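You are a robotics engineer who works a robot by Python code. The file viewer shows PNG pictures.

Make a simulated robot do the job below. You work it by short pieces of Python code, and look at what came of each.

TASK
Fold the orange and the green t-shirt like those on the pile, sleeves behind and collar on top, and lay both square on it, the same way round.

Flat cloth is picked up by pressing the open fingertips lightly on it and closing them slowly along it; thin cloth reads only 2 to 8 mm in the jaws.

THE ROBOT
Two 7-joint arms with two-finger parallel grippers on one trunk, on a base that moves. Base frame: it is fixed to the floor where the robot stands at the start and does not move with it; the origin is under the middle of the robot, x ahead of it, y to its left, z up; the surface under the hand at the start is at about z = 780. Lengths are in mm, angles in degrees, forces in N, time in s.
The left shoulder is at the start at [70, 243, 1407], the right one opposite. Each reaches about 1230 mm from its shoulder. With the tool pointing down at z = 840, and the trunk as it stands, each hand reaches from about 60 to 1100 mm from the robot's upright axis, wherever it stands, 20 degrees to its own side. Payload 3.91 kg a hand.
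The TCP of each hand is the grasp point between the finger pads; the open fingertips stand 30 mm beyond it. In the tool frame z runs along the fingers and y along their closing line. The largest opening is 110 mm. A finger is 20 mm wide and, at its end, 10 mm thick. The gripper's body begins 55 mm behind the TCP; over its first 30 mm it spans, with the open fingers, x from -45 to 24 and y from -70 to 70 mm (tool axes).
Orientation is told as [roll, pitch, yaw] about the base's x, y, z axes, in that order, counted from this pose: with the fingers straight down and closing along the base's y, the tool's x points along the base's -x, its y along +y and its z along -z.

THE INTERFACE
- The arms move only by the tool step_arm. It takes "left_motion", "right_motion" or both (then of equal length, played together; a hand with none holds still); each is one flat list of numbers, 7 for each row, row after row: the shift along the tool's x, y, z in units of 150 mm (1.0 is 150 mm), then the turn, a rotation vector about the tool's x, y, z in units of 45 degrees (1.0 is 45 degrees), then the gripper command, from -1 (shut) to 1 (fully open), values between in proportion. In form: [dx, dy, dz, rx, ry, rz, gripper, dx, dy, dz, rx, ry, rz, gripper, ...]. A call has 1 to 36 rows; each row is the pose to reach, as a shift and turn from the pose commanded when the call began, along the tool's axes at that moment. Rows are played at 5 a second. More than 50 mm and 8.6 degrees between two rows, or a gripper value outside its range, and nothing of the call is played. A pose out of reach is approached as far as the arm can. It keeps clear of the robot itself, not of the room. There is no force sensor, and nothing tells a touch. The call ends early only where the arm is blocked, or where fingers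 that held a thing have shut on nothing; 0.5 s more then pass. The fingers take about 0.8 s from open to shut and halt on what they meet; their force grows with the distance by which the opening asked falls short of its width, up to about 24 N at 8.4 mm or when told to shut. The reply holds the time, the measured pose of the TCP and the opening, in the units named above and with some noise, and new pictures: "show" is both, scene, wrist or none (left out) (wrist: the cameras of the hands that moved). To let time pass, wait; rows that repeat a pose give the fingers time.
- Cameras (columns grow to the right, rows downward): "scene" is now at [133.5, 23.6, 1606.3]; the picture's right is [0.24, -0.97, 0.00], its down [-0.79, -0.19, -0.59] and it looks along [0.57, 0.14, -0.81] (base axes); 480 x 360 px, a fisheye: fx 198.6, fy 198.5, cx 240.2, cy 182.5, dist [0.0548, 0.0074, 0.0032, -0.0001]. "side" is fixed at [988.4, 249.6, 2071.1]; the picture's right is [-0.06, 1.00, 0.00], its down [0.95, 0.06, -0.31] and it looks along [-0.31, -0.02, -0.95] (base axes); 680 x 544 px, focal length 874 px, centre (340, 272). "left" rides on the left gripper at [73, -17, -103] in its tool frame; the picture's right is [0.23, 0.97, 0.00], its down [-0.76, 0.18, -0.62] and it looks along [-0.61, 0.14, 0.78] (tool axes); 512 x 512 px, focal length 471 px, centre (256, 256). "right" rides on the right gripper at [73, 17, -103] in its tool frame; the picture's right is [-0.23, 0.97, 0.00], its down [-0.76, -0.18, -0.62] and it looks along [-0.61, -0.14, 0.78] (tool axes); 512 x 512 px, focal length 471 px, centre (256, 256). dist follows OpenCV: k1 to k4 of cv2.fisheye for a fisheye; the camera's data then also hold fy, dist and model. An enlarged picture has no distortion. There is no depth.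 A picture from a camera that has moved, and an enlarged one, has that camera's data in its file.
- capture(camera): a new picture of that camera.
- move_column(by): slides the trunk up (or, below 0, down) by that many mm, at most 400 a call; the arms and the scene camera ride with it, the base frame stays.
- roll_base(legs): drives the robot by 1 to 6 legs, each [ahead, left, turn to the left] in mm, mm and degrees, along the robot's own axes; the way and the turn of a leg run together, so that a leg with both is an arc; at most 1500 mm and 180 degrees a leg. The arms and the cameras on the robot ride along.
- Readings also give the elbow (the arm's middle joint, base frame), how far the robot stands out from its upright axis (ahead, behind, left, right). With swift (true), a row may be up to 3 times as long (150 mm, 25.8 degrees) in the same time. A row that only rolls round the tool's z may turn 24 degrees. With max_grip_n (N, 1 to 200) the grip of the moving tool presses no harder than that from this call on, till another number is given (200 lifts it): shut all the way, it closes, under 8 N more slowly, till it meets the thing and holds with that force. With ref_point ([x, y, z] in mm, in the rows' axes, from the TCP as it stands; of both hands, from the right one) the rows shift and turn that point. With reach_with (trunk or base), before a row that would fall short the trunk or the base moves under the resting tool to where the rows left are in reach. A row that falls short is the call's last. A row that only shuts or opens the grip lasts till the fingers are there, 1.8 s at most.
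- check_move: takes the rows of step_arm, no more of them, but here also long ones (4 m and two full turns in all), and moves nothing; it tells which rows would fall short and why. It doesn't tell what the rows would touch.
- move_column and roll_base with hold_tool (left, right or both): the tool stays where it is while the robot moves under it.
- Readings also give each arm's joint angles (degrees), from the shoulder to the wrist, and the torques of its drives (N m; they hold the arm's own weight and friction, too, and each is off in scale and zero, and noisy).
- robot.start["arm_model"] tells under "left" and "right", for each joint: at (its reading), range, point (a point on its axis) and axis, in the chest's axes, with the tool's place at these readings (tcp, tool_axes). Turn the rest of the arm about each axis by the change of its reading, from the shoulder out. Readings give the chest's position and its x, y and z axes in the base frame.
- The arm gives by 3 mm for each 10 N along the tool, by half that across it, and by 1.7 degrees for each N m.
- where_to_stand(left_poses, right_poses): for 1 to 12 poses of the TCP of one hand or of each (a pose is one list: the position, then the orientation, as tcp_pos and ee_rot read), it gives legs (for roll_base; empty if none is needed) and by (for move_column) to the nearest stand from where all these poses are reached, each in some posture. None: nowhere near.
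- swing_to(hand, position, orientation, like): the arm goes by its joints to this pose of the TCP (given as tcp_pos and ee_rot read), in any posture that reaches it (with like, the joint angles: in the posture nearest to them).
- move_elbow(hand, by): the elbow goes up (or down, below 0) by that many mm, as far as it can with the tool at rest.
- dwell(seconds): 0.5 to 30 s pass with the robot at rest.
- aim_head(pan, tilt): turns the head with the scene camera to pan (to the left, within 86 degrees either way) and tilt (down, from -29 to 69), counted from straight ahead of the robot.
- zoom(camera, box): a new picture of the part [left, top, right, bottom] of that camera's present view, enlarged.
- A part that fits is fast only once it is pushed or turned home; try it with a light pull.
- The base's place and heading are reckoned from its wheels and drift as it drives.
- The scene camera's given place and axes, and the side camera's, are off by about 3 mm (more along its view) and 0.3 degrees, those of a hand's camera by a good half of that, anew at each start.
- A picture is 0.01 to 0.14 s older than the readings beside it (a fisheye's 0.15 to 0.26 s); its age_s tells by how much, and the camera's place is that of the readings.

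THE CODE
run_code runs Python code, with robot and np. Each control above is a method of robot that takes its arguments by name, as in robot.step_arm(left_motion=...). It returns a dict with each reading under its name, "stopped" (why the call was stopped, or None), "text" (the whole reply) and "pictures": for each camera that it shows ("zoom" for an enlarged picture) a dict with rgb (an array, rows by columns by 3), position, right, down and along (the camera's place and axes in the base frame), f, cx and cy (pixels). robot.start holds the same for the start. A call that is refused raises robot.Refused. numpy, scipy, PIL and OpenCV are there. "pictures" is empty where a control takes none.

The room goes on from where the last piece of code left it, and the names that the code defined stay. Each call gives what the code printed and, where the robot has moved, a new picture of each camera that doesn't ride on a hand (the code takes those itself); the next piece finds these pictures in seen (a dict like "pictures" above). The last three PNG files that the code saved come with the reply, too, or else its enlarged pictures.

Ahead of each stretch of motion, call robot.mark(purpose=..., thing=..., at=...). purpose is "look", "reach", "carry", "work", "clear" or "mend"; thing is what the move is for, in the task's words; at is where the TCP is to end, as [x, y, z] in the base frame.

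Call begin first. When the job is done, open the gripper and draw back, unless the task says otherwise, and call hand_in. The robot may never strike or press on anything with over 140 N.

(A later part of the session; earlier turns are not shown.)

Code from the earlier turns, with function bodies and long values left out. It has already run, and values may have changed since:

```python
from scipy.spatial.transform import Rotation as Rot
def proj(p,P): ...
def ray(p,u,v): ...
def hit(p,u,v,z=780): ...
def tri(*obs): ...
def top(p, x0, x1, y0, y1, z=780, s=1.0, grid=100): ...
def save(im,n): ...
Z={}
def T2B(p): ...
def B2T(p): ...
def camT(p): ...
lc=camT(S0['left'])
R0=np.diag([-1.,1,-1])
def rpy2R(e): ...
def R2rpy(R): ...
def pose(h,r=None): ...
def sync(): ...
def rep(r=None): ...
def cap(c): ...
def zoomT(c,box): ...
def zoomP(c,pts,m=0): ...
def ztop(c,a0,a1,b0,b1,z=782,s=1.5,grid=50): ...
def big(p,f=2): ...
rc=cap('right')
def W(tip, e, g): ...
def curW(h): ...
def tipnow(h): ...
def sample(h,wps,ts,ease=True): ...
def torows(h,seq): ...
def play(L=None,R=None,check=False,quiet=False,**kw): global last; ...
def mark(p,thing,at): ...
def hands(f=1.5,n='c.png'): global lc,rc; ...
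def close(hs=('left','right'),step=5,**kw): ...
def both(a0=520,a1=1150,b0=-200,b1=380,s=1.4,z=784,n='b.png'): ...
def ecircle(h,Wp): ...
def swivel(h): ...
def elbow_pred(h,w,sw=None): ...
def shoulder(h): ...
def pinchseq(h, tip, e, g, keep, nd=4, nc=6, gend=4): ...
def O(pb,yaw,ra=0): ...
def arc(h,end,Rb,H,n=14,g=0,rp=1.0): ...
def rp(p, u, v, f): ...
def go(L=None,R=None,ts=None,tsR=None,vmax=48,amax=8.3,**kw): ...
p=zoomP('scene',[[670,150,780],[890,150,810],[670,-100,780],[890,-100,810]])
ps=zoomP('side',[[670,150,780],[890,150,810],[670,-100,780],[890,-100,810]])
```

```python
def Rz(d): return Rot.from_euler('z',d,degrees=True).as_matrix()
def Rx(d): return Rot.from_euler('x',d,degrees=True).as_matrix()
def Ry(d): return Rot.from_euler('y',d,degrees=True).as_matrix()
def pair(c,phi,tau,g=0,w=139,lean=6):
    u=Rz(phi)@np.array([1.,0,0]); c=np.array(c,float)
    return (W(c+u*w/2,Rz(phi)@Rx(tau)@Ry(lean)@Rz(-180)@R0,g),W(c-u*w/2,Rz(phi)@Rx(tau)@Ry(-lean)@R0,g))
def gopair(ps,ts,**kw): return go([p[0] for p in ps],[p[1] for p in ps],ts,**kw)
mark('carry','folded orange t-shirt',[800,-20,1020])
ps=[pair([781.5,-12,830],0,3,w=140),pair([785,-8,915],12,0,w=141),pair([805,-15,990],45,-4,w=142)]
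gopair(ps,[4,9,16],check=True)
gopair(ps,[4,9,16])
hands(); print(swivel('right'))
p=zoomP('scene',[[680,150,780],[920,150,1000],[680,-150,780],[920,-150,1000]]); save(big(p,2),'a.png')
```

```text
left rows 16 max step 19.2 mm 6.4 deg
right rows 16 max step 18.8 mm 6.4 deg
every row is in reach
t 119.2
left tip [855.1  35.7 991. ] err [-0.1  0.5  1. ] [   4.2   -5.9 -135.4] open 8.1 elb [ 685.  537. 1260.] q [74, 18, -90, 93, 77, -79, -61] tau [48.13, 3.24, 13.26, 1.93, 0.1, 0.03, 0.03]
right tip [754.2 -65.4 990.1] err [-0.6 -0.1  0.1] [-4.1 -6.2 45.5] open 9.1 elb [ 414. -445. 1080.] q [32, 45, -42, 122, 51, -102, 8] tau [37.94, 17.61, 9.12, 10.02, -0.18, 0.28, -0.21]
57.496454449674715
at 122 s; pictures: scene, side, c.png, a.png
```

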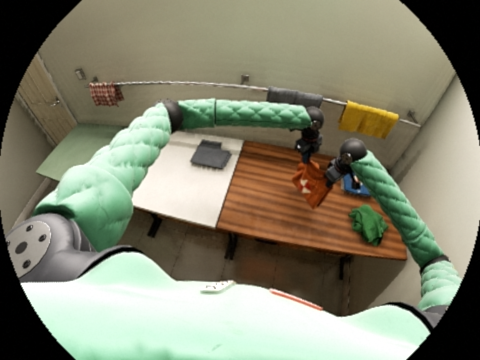

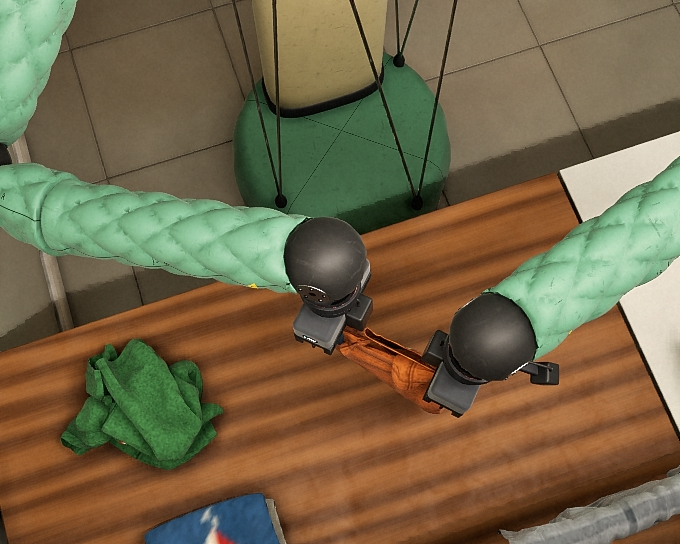

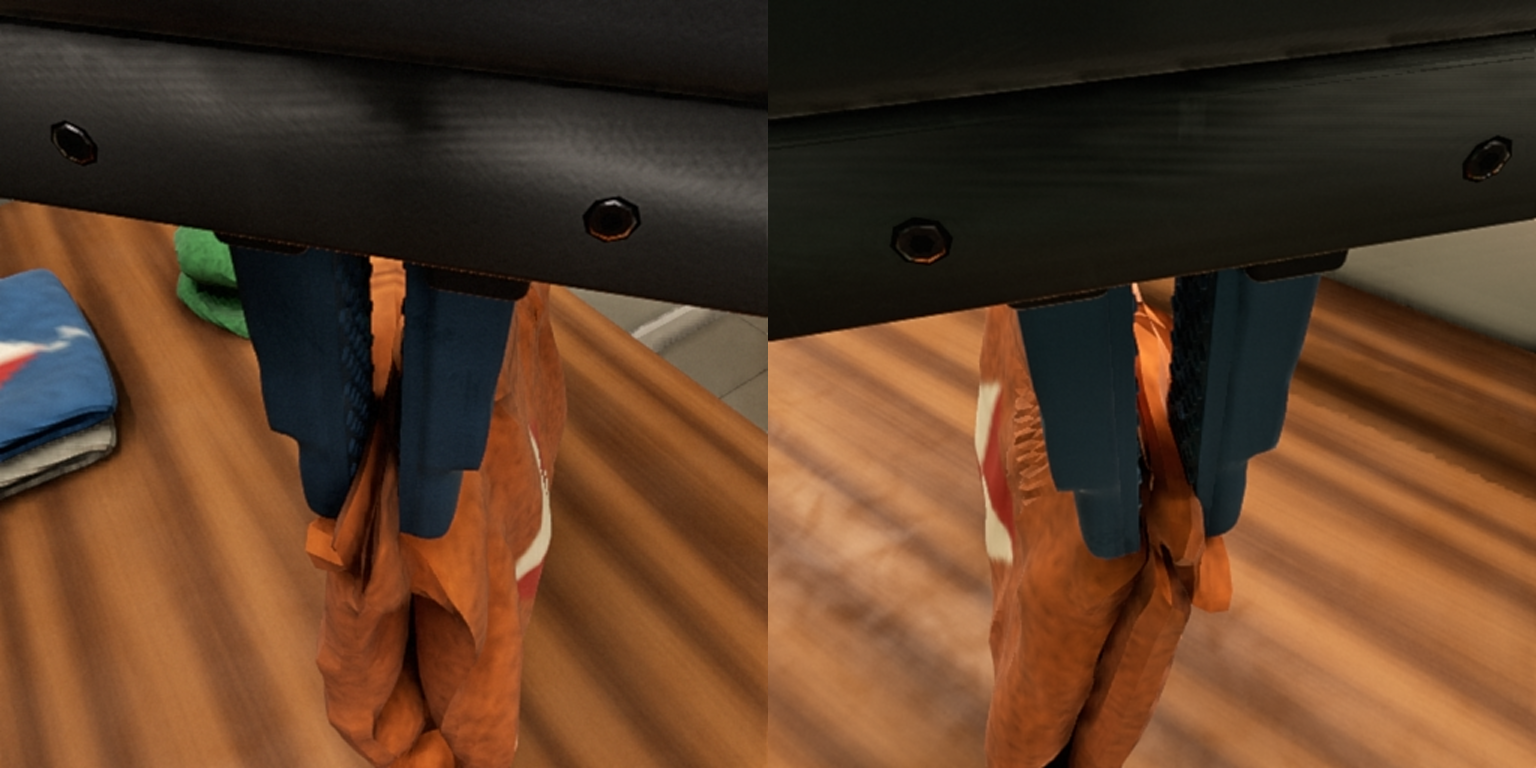

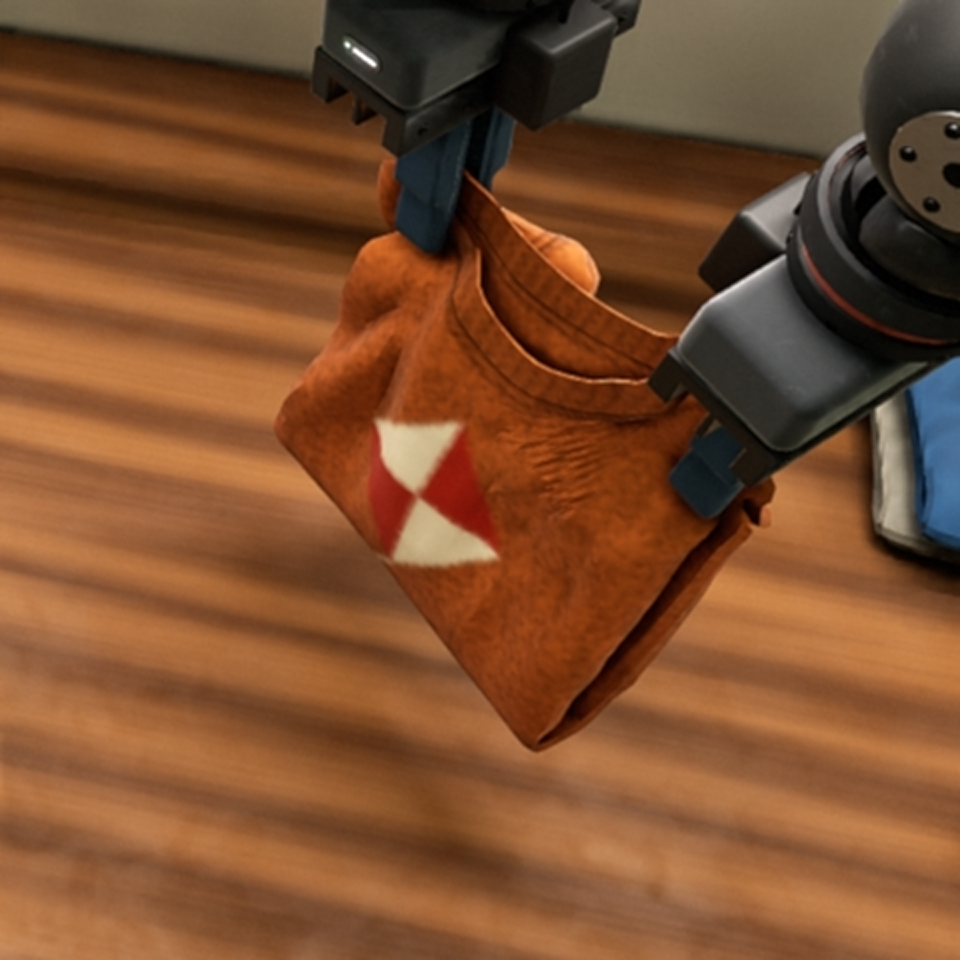

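```python
mark('carry','folded orange t-shirt',[805,-15,1020])
last=robot.roll_base(legs=[[57,24,-20]],hold_tool='both'); sync(); rep()
print(last['robot x, y, heading'],B2T(list(last['robot x, y, heading'][:2])+[0]),shoulder('left'),shoulder('right'),swivel('right'))
for c,tau in (([880,-310,985],-12),([1040,-310,818],-20)):
    p=pair(c,90,tau); print(elbow_pred('left',p[0]),[elbow_pred('right',p[1],s) for s in (None,75,90)])
lc=cap('left');rc=cap('right')
save(np.hstack([ztop('scene',840,1150,-450,-170,804,2.5),ztop('side',840,1150,-450,-170,804,2.5)]),'a.png')
both(520,1150,-600,400,0.9,780)
```

```text
t 126.1 stopped None
left [ 855.8   38.7 1021. ] [   3.9   -5.9 -135.6] open 8.1 elbow [ 813.  561. 1273.] q [71, 43, -88, 112, 74, -78, -46] tau [41.31, 8.64, 13.01, 3.27, -0.08, -0.27, 0.11]
right [ 750.4  -66.2 1020. ] [-3.9 -5.9 45.2] open 9.1 elbow [ 386. -401. 1040.] q [40, 28, -55, 118, 47, -107, 2] tau [41.41, 3.27, 9.94, 9.75, -0.12, 0.65, -0.28]
[91.9, 226.9, 2.2] [172.03962766 174.15965811   0.        ] [ 320.88919534  373.09775905 1405.51632   ] [ 152.42098874  -81.58799768 1406.00122   ] 49.975936273029845
(array([ 838.,  277., 1275.]), 809) [(array([ 353., -467., 1082.]), 782), (array([ 355., -544., 1209.]), 782), (array([ 371., -565., 1295.]), 782)]
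(array([ 796.,  221., 1193.]), 954) [(array([ 469., -379., 1082.]), 954), (array([ 484., -430., 1156.]), 954), (array([ 501., -445., 1206.]), 954)]
at 127 s; pictures: scene, side, a.png, b.png
```

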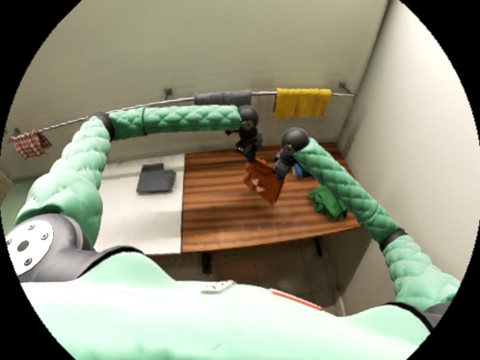

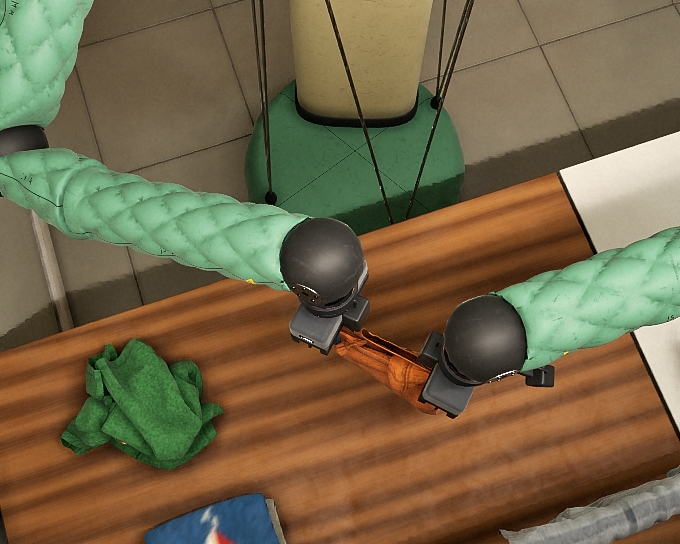

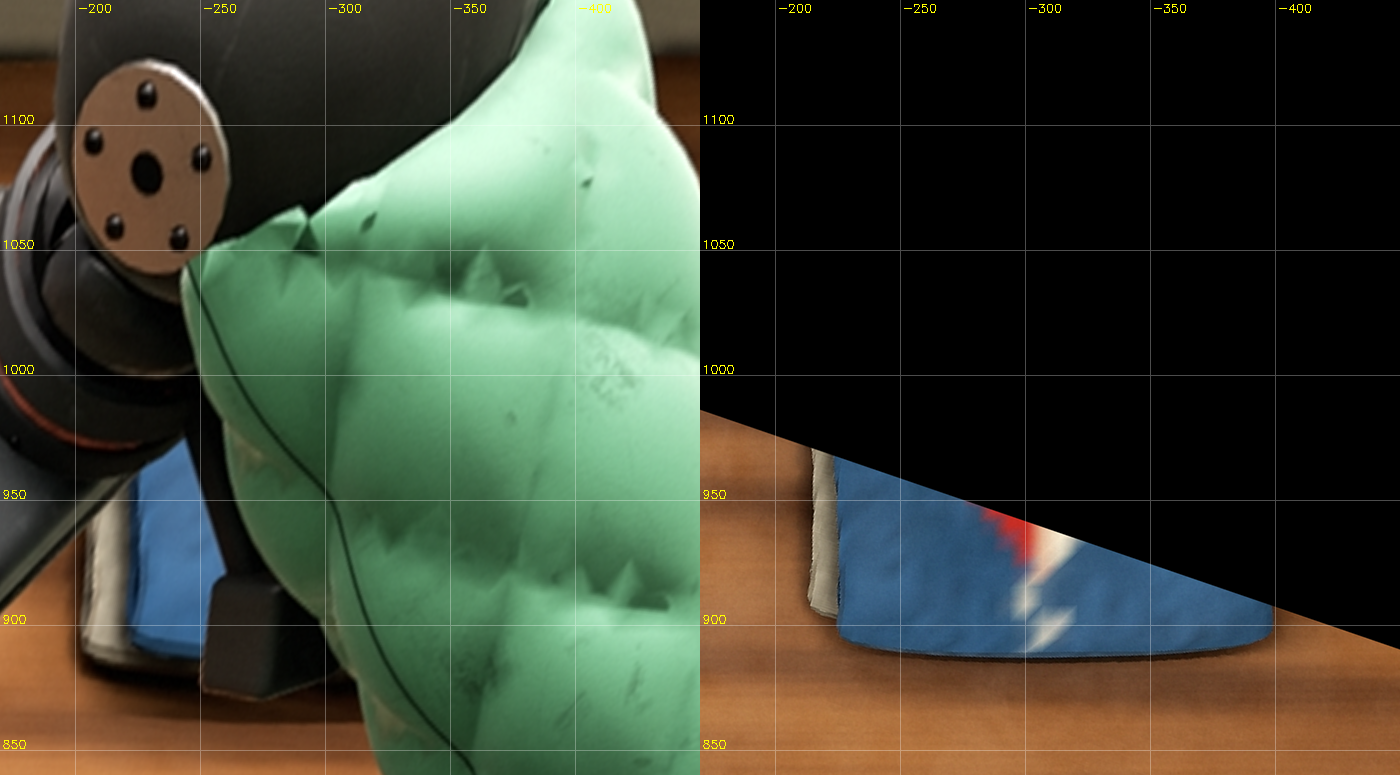

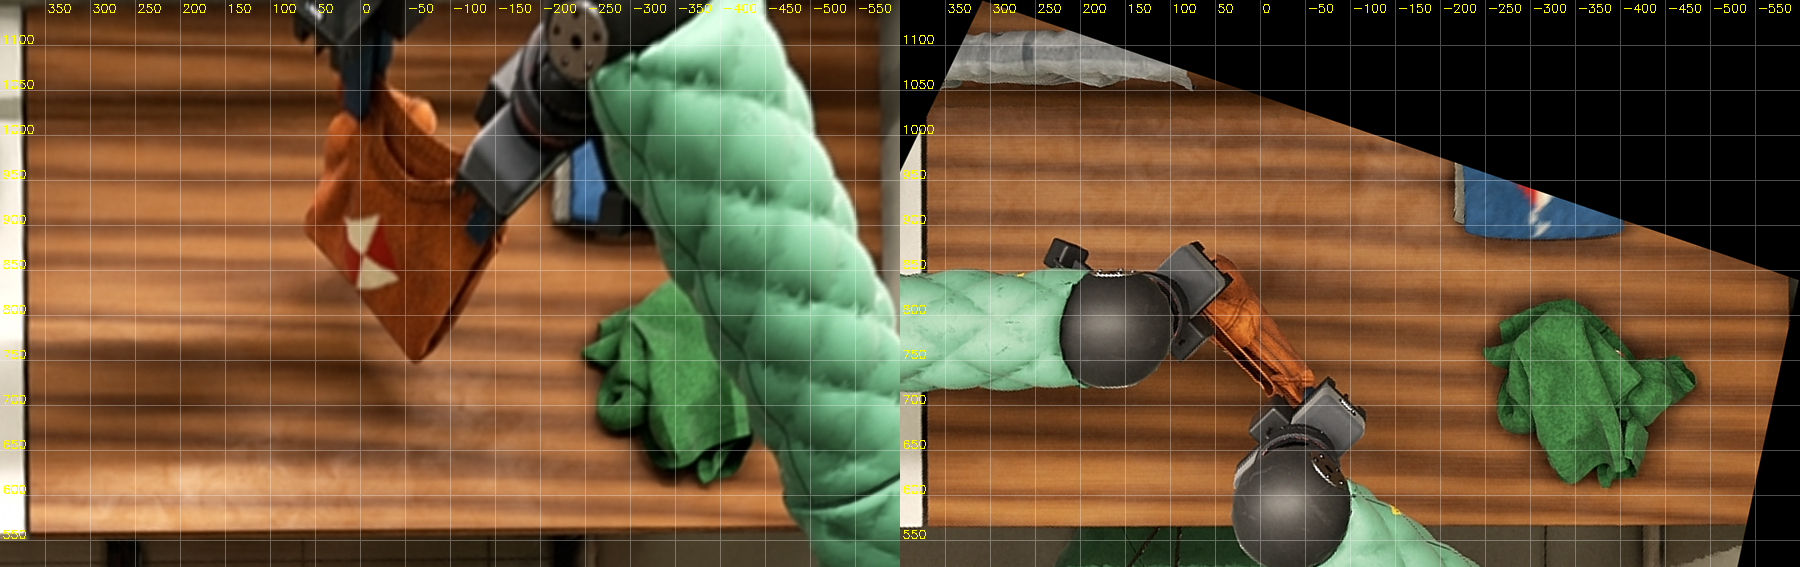

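```python
ps=[pair([885,-190,990],88,-20,w=142)]
gopair(ps,[10],check=True)
gopair(ps,[10]); print(swivel('right'))
p=pair([900,-308,975],90,-20); print([elbow_pred('right',p[1],s) for s in (None,swivel('right')+10)])
hands()
save(np.hstack([top(lc,840,1150,-450,-170,804,2.5,50),top(rc,840,1150,-450,-170,804,2.5,50)]),'a.png')
```

```text
left rows 10 max step 23.1 mm 6.8 deg
right rows 10 max step 34.4 mm 6.8 deg
every row is in reach
t 129.8
left tip [ 886.1 -121.   990.6] err [-1.3 -1.9  0.6] [ 20.1  -5.8 -94.1] open 7.8 elb [ 832.  410. 1231.] q [69, 26, -87, 104, 49, -84, 6] tau [44.65, 4.46, 13.21, 4.01, -0.4, -0.07, 0.14]
right tip [ 882.  -262.5  990.4] err [-0.5 -1.5  0.4] [-20.3  -5.7  90.1] open 9.1 elb [ 353. -503. 1138.] q [49, 41, -57, 103, 55, -79, -58] tau [47.45, 12.42, 11.9, 7.96, -0.23, 1.25, 0.1]
64.4055198607179
[(array([ 341., -519., 1141.]), 776), (array([ 347., -545., 1196.]), 776)]
at 130 s; pictures: scene, side, c.png, a.png
```

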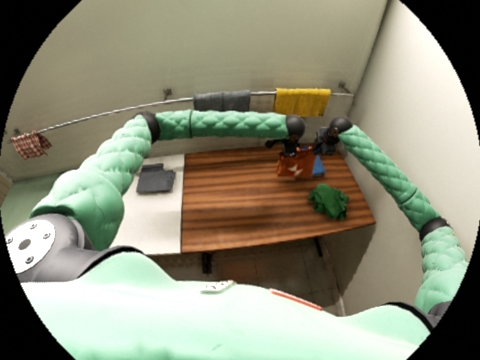

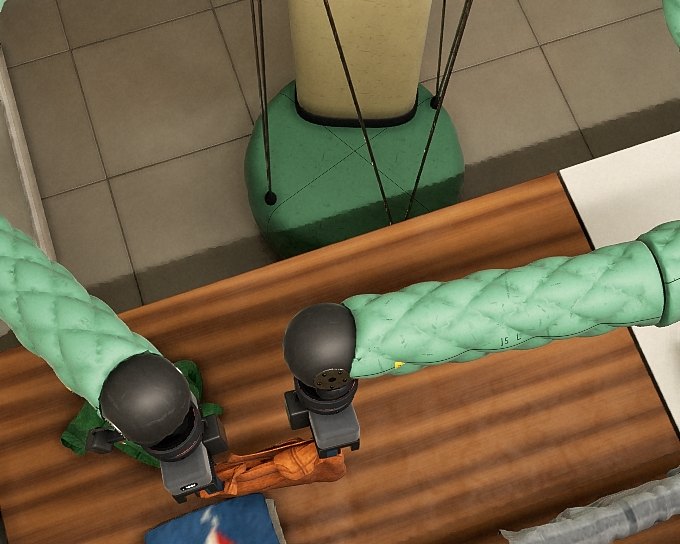

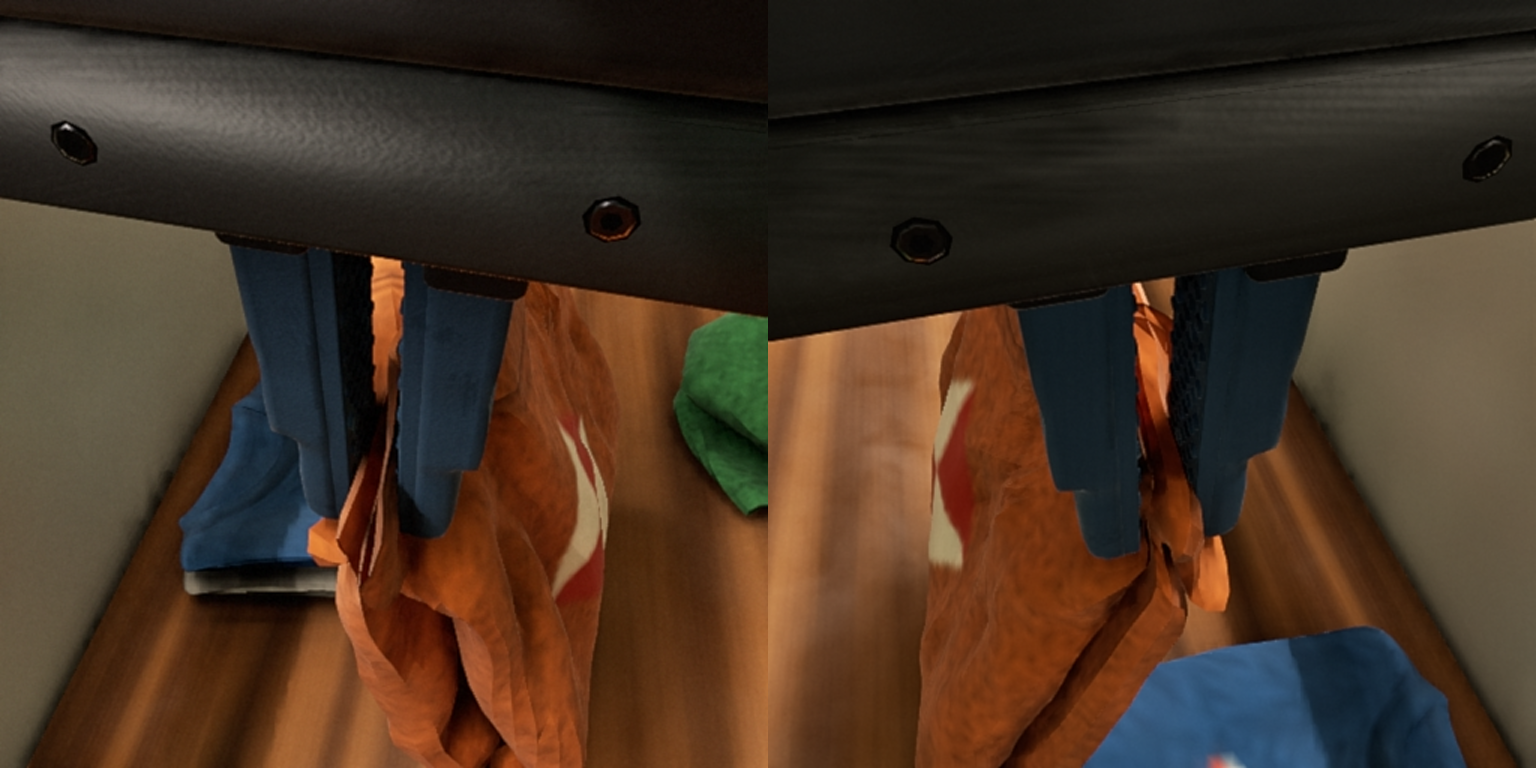

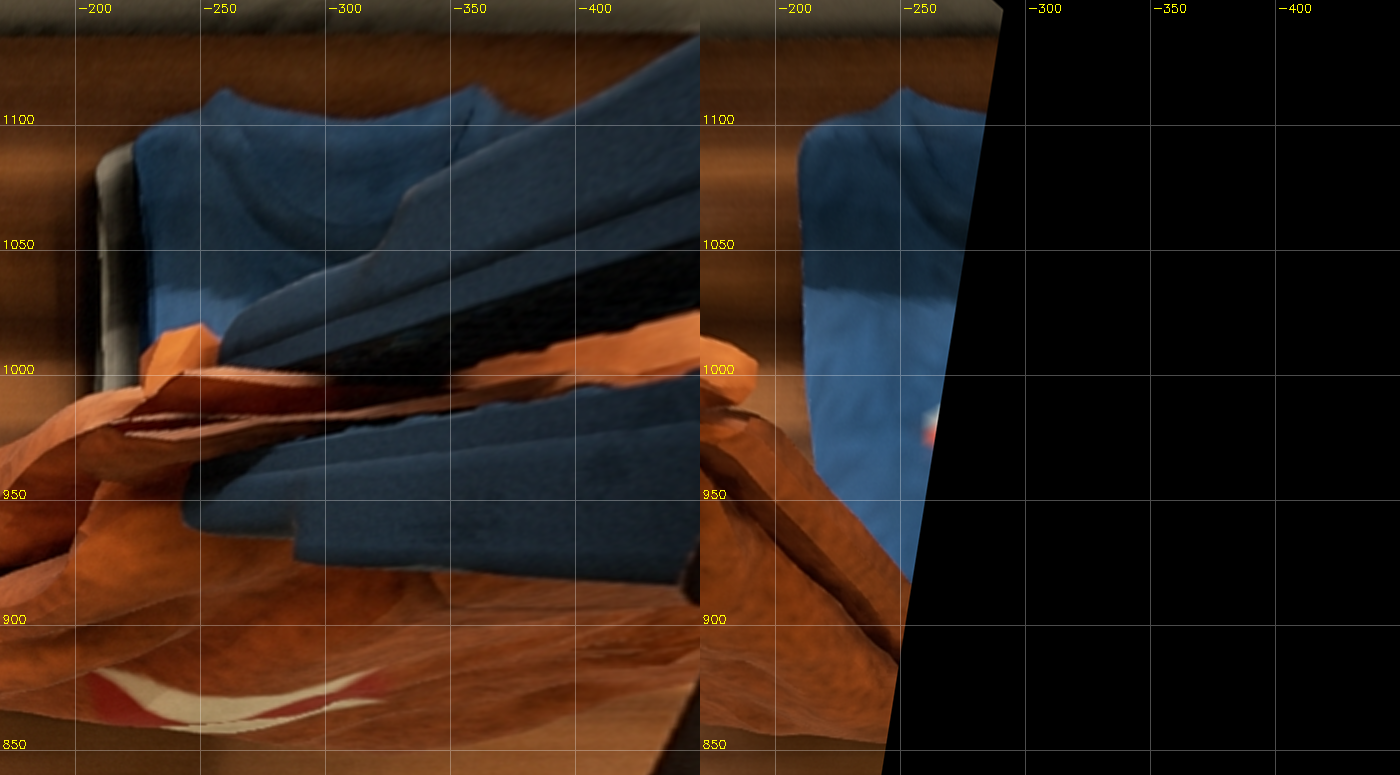

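```python
last=robot.move_elbow(hand='right',by=-130); print(last['stopped'],B2T(last['right_elbow']),swivel('right'),last['right_joint angles'])
gopair([pair([905,-303,975],90,-18,w=142)],[6]); print(swivel('right'))
hands()
p=zoomP('scene',[[840,-190,780],[1120,-190,1000],[840,-430,780],[1120,-430,1000]]); save(big(p,2),'a.png')
ps=zoomP('side',[[840,-190,780],[950,-190,1000],[840,-430,780],[950,-430,1000]]); save(big(ps,1.5)[::-1,::-1].copy(),'b.png')
```

```text
None [ 347.90621316 -395.03324777 1013.        ] 39.331425204819155 [33.1, 27.2, -31.4, 103.4, 41.3, -94.3, -71.7]
t 134.0
left tip [ 904.3 -233.5  974.7] err [-0.7 -1.5 -0.3] [ 18.2  -5.5 -91.8] open 7.8 elb [ 824.  295. 1224.] q [70, 14, -86, 88, 52, -83, 4] tau [48.52, 1.3, 11.75, 4.93, -0.58, -0.15, 0.17]
right tip [ 903.8 -376.1  975.3] err [-1.2 -2.1  0.3] [-18.3  -5.6  92. ] open 9.1 elb [ 349. -428. 1042.] q [36, 31, -29, 93, 47, -92, -83] tau [48.44, 14.77, 8.89, 12.92, -0.22, 0.96, 0.0]
41.69396284795456
at 135 s; pictures: scene, side, c.png, a.png, b.png
```

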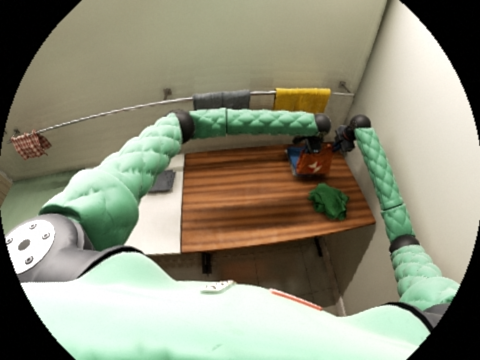

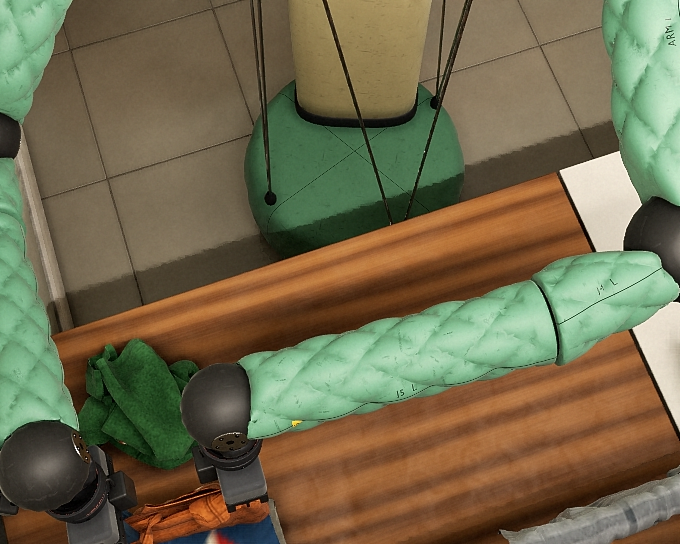

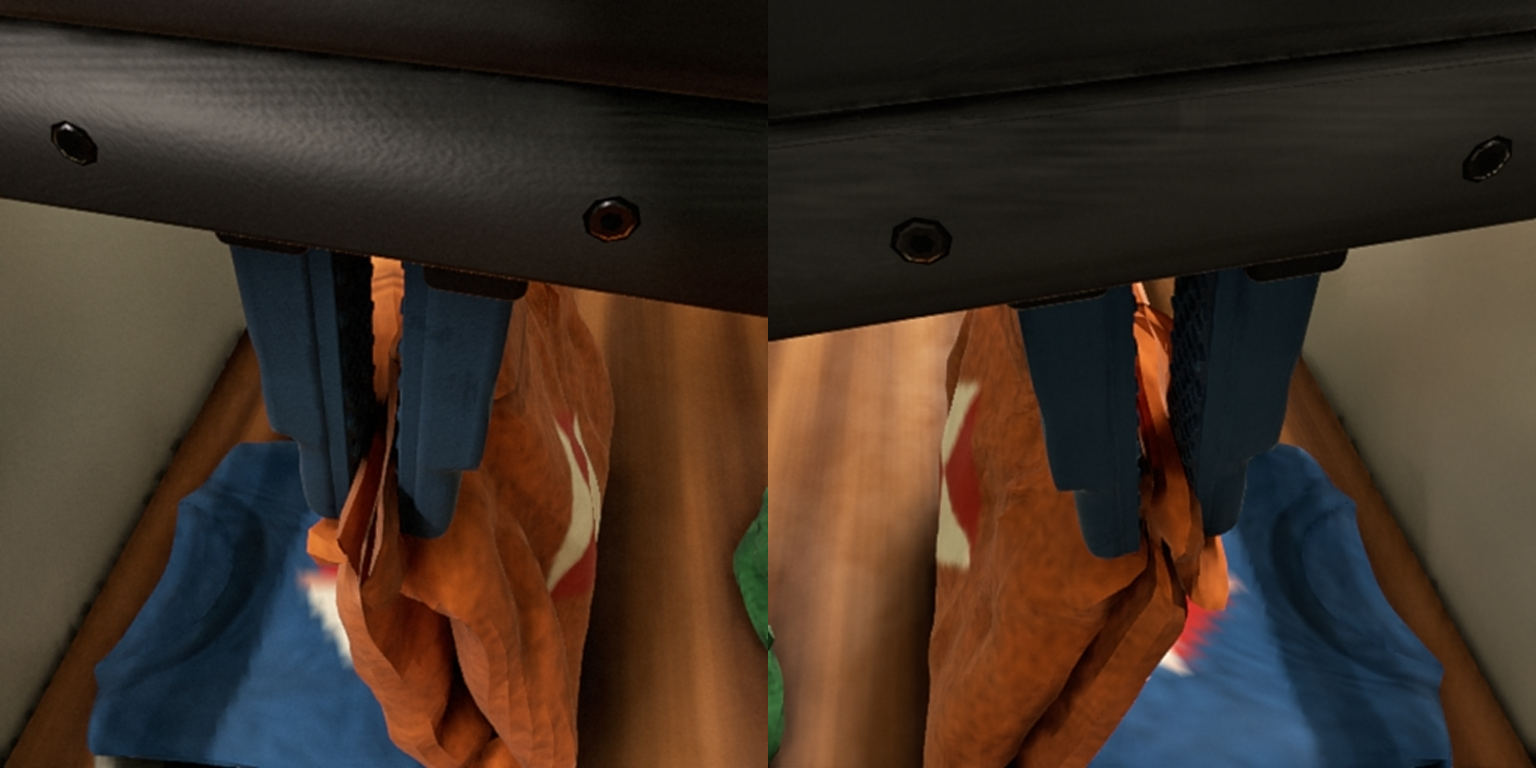

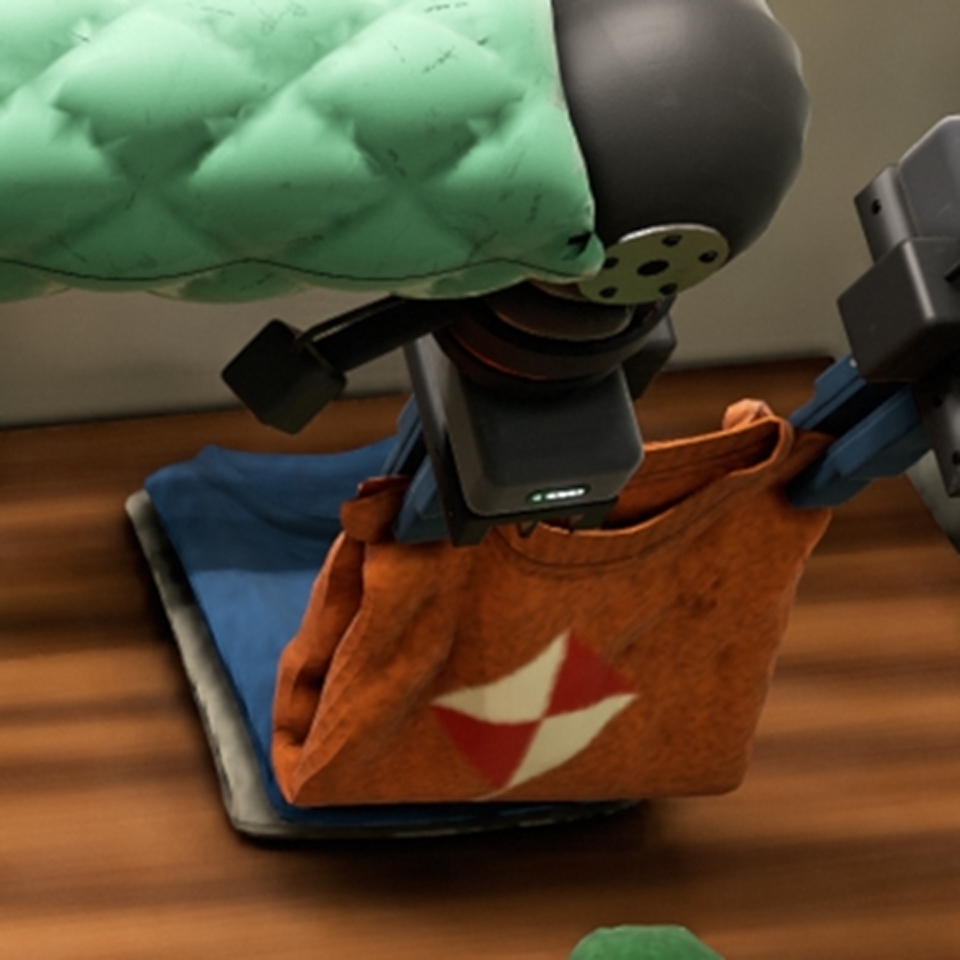

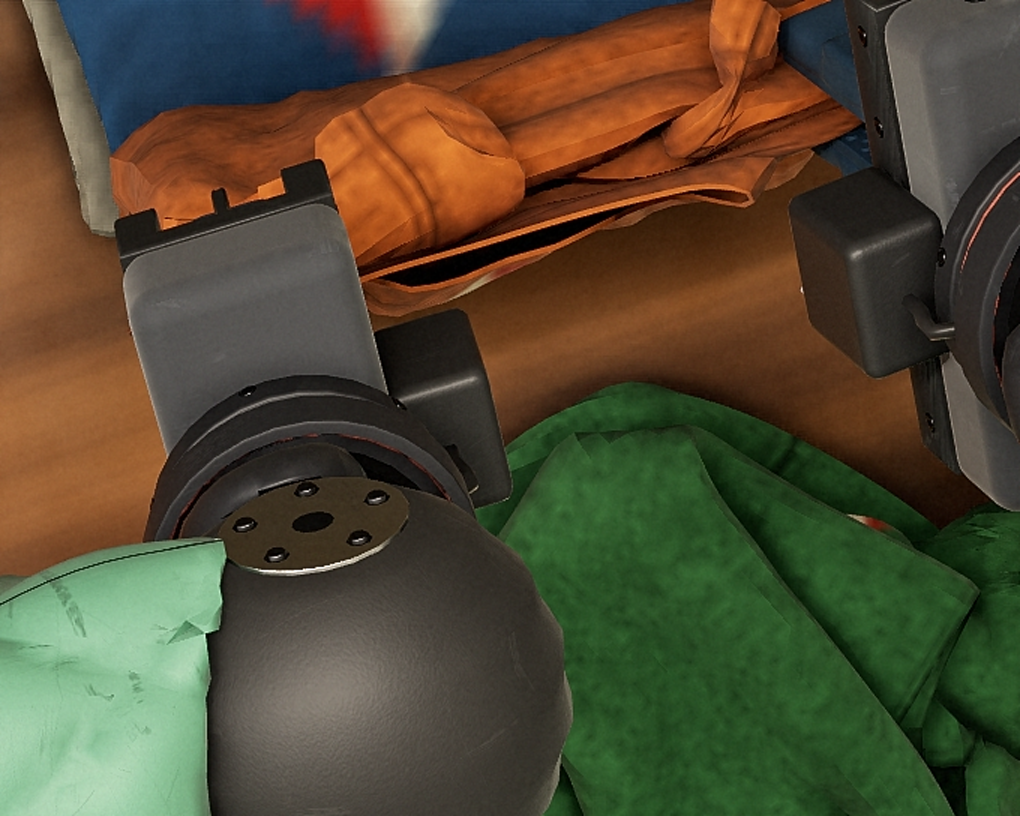

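```python
mark('carry','folded orange t-shirt onto the pile',[1027,-305,854])
ps=[pair([895,-303,960],90,-18,w=142),pair([936,-303,947],90,-19,w=142),pair([986,-303,914],90,-20,w=142),pair([1020,-303,870],90,-20,w=142),pair([1036,-303,828],90,-19,w=142)]
gopair(ps,[3,6,9,12,16],check=True)
gopair(ps,[3,6,9,12,16])
hands()
p=zoomP('scene',[[860,-190,780],[1120,-190,880],[860,-430,780],[1120,-430,880]]); save(big(p,2),'a.png')
both(840,1150,-450,-170,2.5,815)
```

```text
left rows 16 max step 21.1 mm 0.4 deg
right rows 16 max step 21.1 mm 0.4 deg
every row is in reach
t 138.5
left tip [1035.2 -234.2  828.3] err [-0.8 -2.2  0.3] [ 19.   -5.5 -92.2] open 7.8 elb [ 794.  250. 1177.] q [65, 9, -88, 61, 50, -66, -10] tau [49.4, 0.55, 10.06, 4.47, -0.28, -0.22, 0.23]
right tip [1035.4 -375.6  828.9] err [-0.6 -1.6  0.9] [-19.3  -5.6  92.2] open 9.1 elb [ 454. -354. 1051.] q [44, 19, -34, 61, 42, -74, -94] tau [55.69, 4.48, 7.65, 12.37, -0.19, 1.35, -0.28]
at 143 s; pictures: scene, side, c.png, a.png, b.png
```

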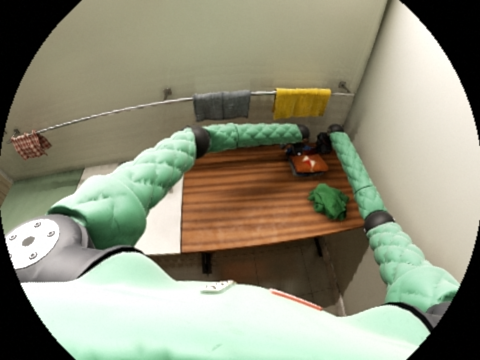

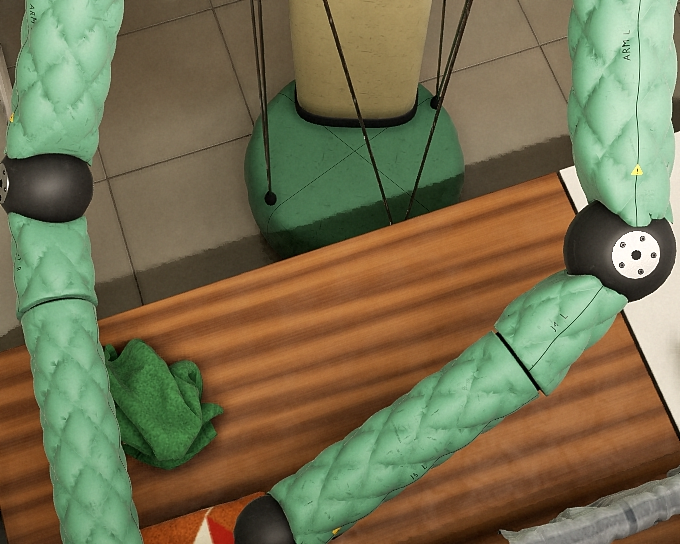

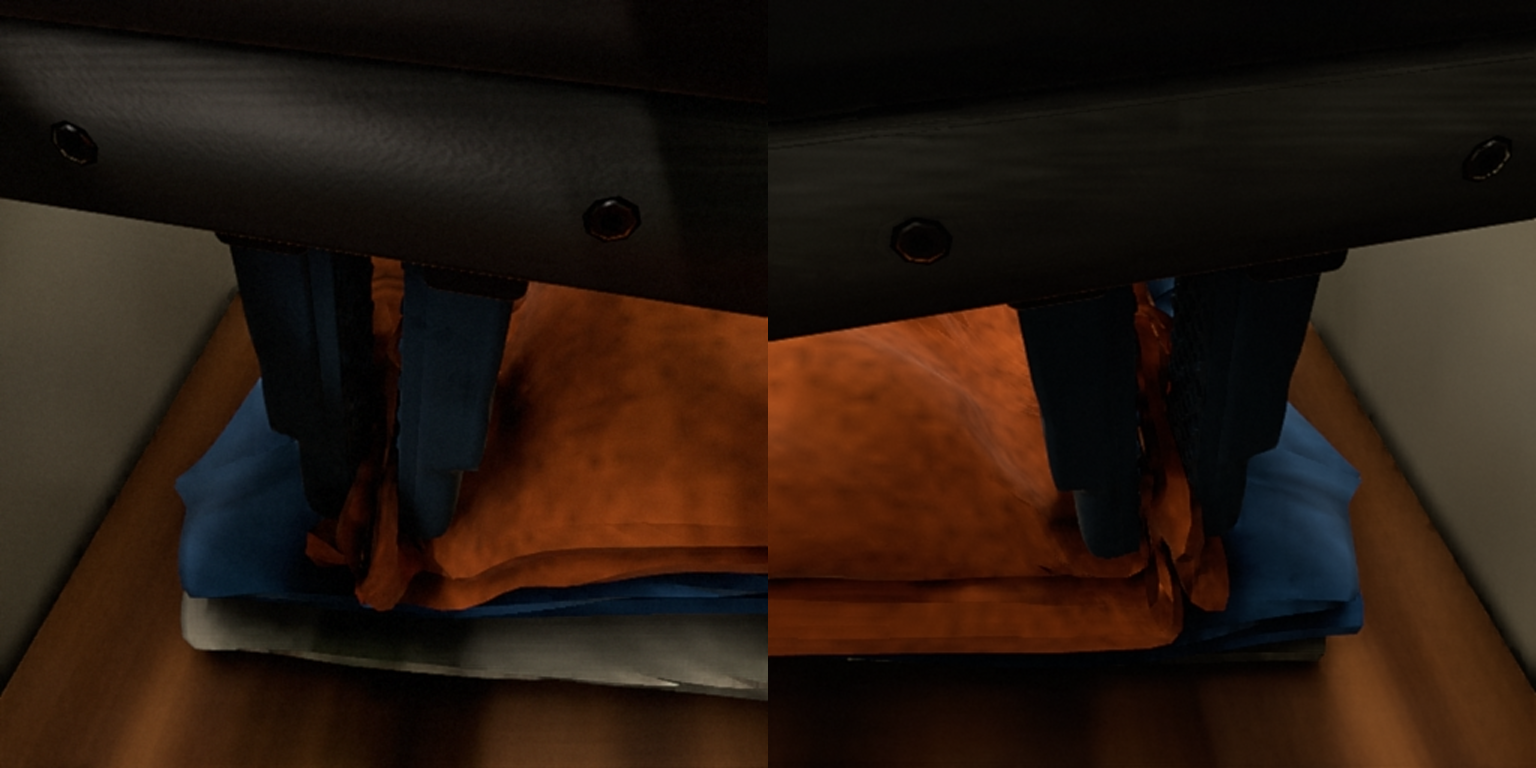

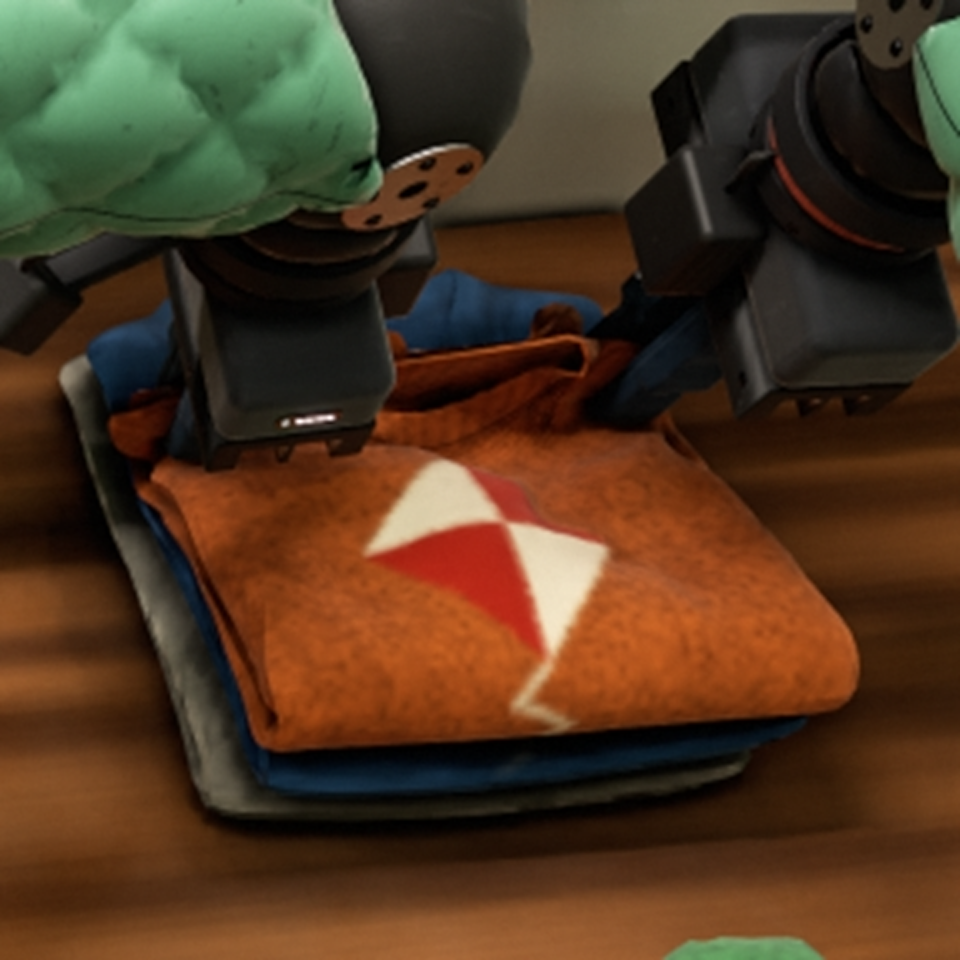

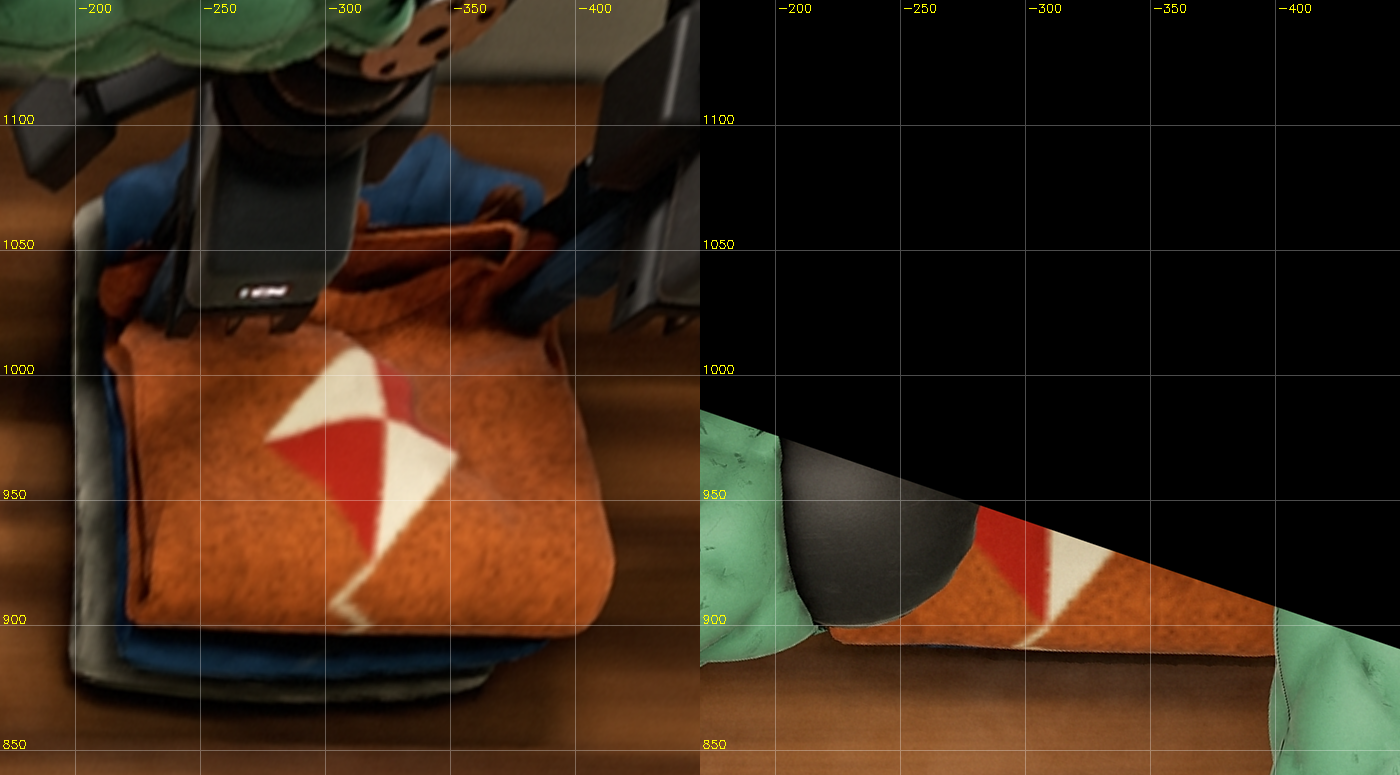

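```python
def Op(h,tau,lean): # at the pile: closing along a; tau<0 tilts the fingers forward; lean tips the hand outwards
    return Rz(90)@Rx(tau)@Ry(lean if h=='left' else -lean)@(Rz(-180) if h=='left' else np.eye(3))@R0
for h,b,ln in (('left',-236,40),('right',-372,20)):
    w=W([1062,b,818],Op(h,1,ln),60); wr=w[0]-220*w[1][:,2]
    S=shoulder(h); print(h,np.round(wr),np.linalg.norm(wr-S),np.linalg.norm(wr-S+[0,0,130]))
# towel's lower corners and the wall, seen afresh
p=zoomP('scene',[[1040,-60,1020],[1040,-420,1020],[1040,-60,1200],[1040,-420,1200]]); save(big(p,2),'a.png')
print('wall foot',hit(lc,512-100/1.5,512-552/1.5,780),hit(rc,512-(1460-768)/1.5,512-545/1.5,780))
print('blue corner',tri(rp(lc,178,487,1.5),(zoomP('scene',[[860,-190,780],[1120,-190,880],[860,-430,780],[1120,-430,880]]),165/2,300/2)))
```

```text
left [1065.  -95.  987.] 970.4940198474192 921.7683853613355
right [1066. -447. 1025.] 1051.8096274579748 1012.0510337296455
wall foot [1154.92381512 -248.83433666  780.        ] [1167.9452174  -357.09525909  780.        ]
blue corner (array([1094.78446477, -243.20352792,  818.4835995 ]), [3.3301256316232295, 3.3301256316234014])
at 148 s; pictures: a.png
```

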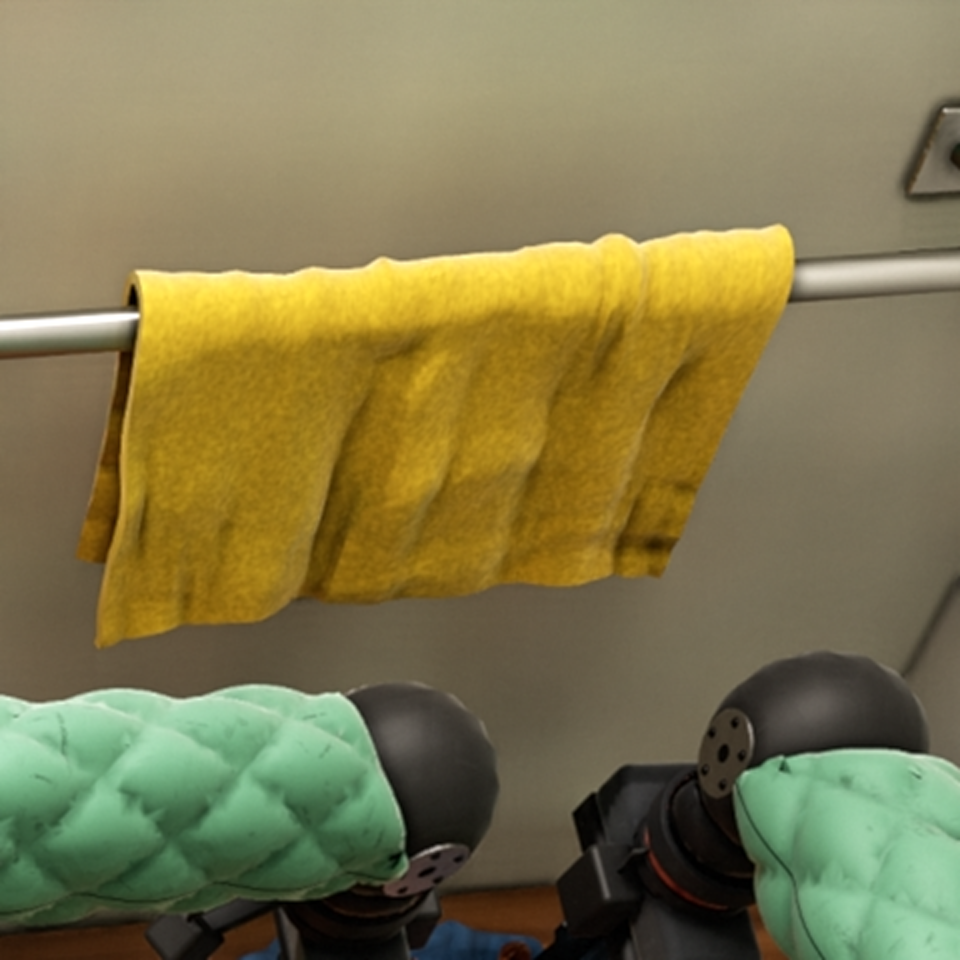

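```python
r0=camT(Z['rail'])
print(tri((r0,542/2,532/2),(p,98/2,646/2)),tri((r0,733/2,506/2),(p,662/2,576/2)),tri((r0,751/2,388/2),(p,790/2,232/2)))
for a in (1040,1060):
  for u,v in ((98,646),(662,576)):
    d=ray(p,u/2,v/2); print(a,np.round(p['position']+d*(a-p['position'][0])/d[0]))
```

```text
(array([1058.8090988 , -105.55284399, 1041.95443755]), [0.7212188405364227, 0.7212188405363777]) (array([1069.06074395, -366.59294912, 1049.48662688]), [1.0834066619566234, 1.0834066619569578]) (array([1087.58693407, -372.82141692, 1191.15476952]), [0.9668414700819188, 0.9668414700819105])
1040 [1040.  -99. 1055.]
1040 [1040. -347. 1070.]
1060 [1060. -106. 1040.]
1060 [1060. -360. 1055.]
at 148 s; pictures: none, as the robot has not moved
```

```python
mark('work','orange t-shirt, spread the gathered end on the pile',[1038,-305,845])
last=robot.move_column(by=-130,hold_tool='both'); print(last['stopped']); sync(); rep()
Lw=[W([1037,-234,824],Op('left',-18,8),15),W([1038,-238,826],Op('left',-14,36),15),W([1039,-240,823],Op('left',0,47),15)]
Rw=[W([1037,-375,824],Op('right',-18,7),16),W([1038,-373,823],Op('right',-14,18),16),W([1039,-372,820],Op('right',0,22),16)]
go(Lw,Rw,[2,7,11],check=True)
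go(Lw,Rw,[2,7,11])
hands()
```

```text
None
t 150.8 stopped None
left [1025.5 -230.8  856.7] [ 19.   -5.4 -92.2] open 7.8 elbow [ 824.  275. 1106.] q [71, 12, -85, 71, 54, -75, -9] tau [54.3, 0.04, 11.61, 4.72, -0.26, -0.09, 0.15]
right [1025.3 -378.9  857. ] [-19.1  -5.8  92. ] open 9.1 elbow [ 462. -379.  950.] q [47, 21, -32, 71, 43, -85, -90] tau [61.57, 8.14, 7.41, 11.78, -0.24, 1.03, -0.3]
left rows 11 max step 3.1 mm 7.1 deg
right rows 11 max step 2.8 mm 4.9 deg
every row is in reach
t 154.8
left tip [1038.9 -240.3  822.2] err [-0.1 -0.3 -0.8] [  0.2 -47.3 -89.9] open 14.8 elb [ 793.  367. 1012.] q [58, 20, -68, 71, 83, -46, -34] tau [47.95, 3.76, 9.38, 9.7, 0.13, 0.56, 0.12]
right tip [1039.3 -371.7  819.7] err [ 0.3  0.3 -0.3] [ -0.3 -21.8  90.1] open 16.1 elb [ 537. -349. 1009.] q [56, 15, -31, 48, 55, -99, -96] tau [64.99, 2.36, 5.87, 13.88, 0.71, 0.74, -0.1]
at 156 s; pictures: scene, side, c.png
```

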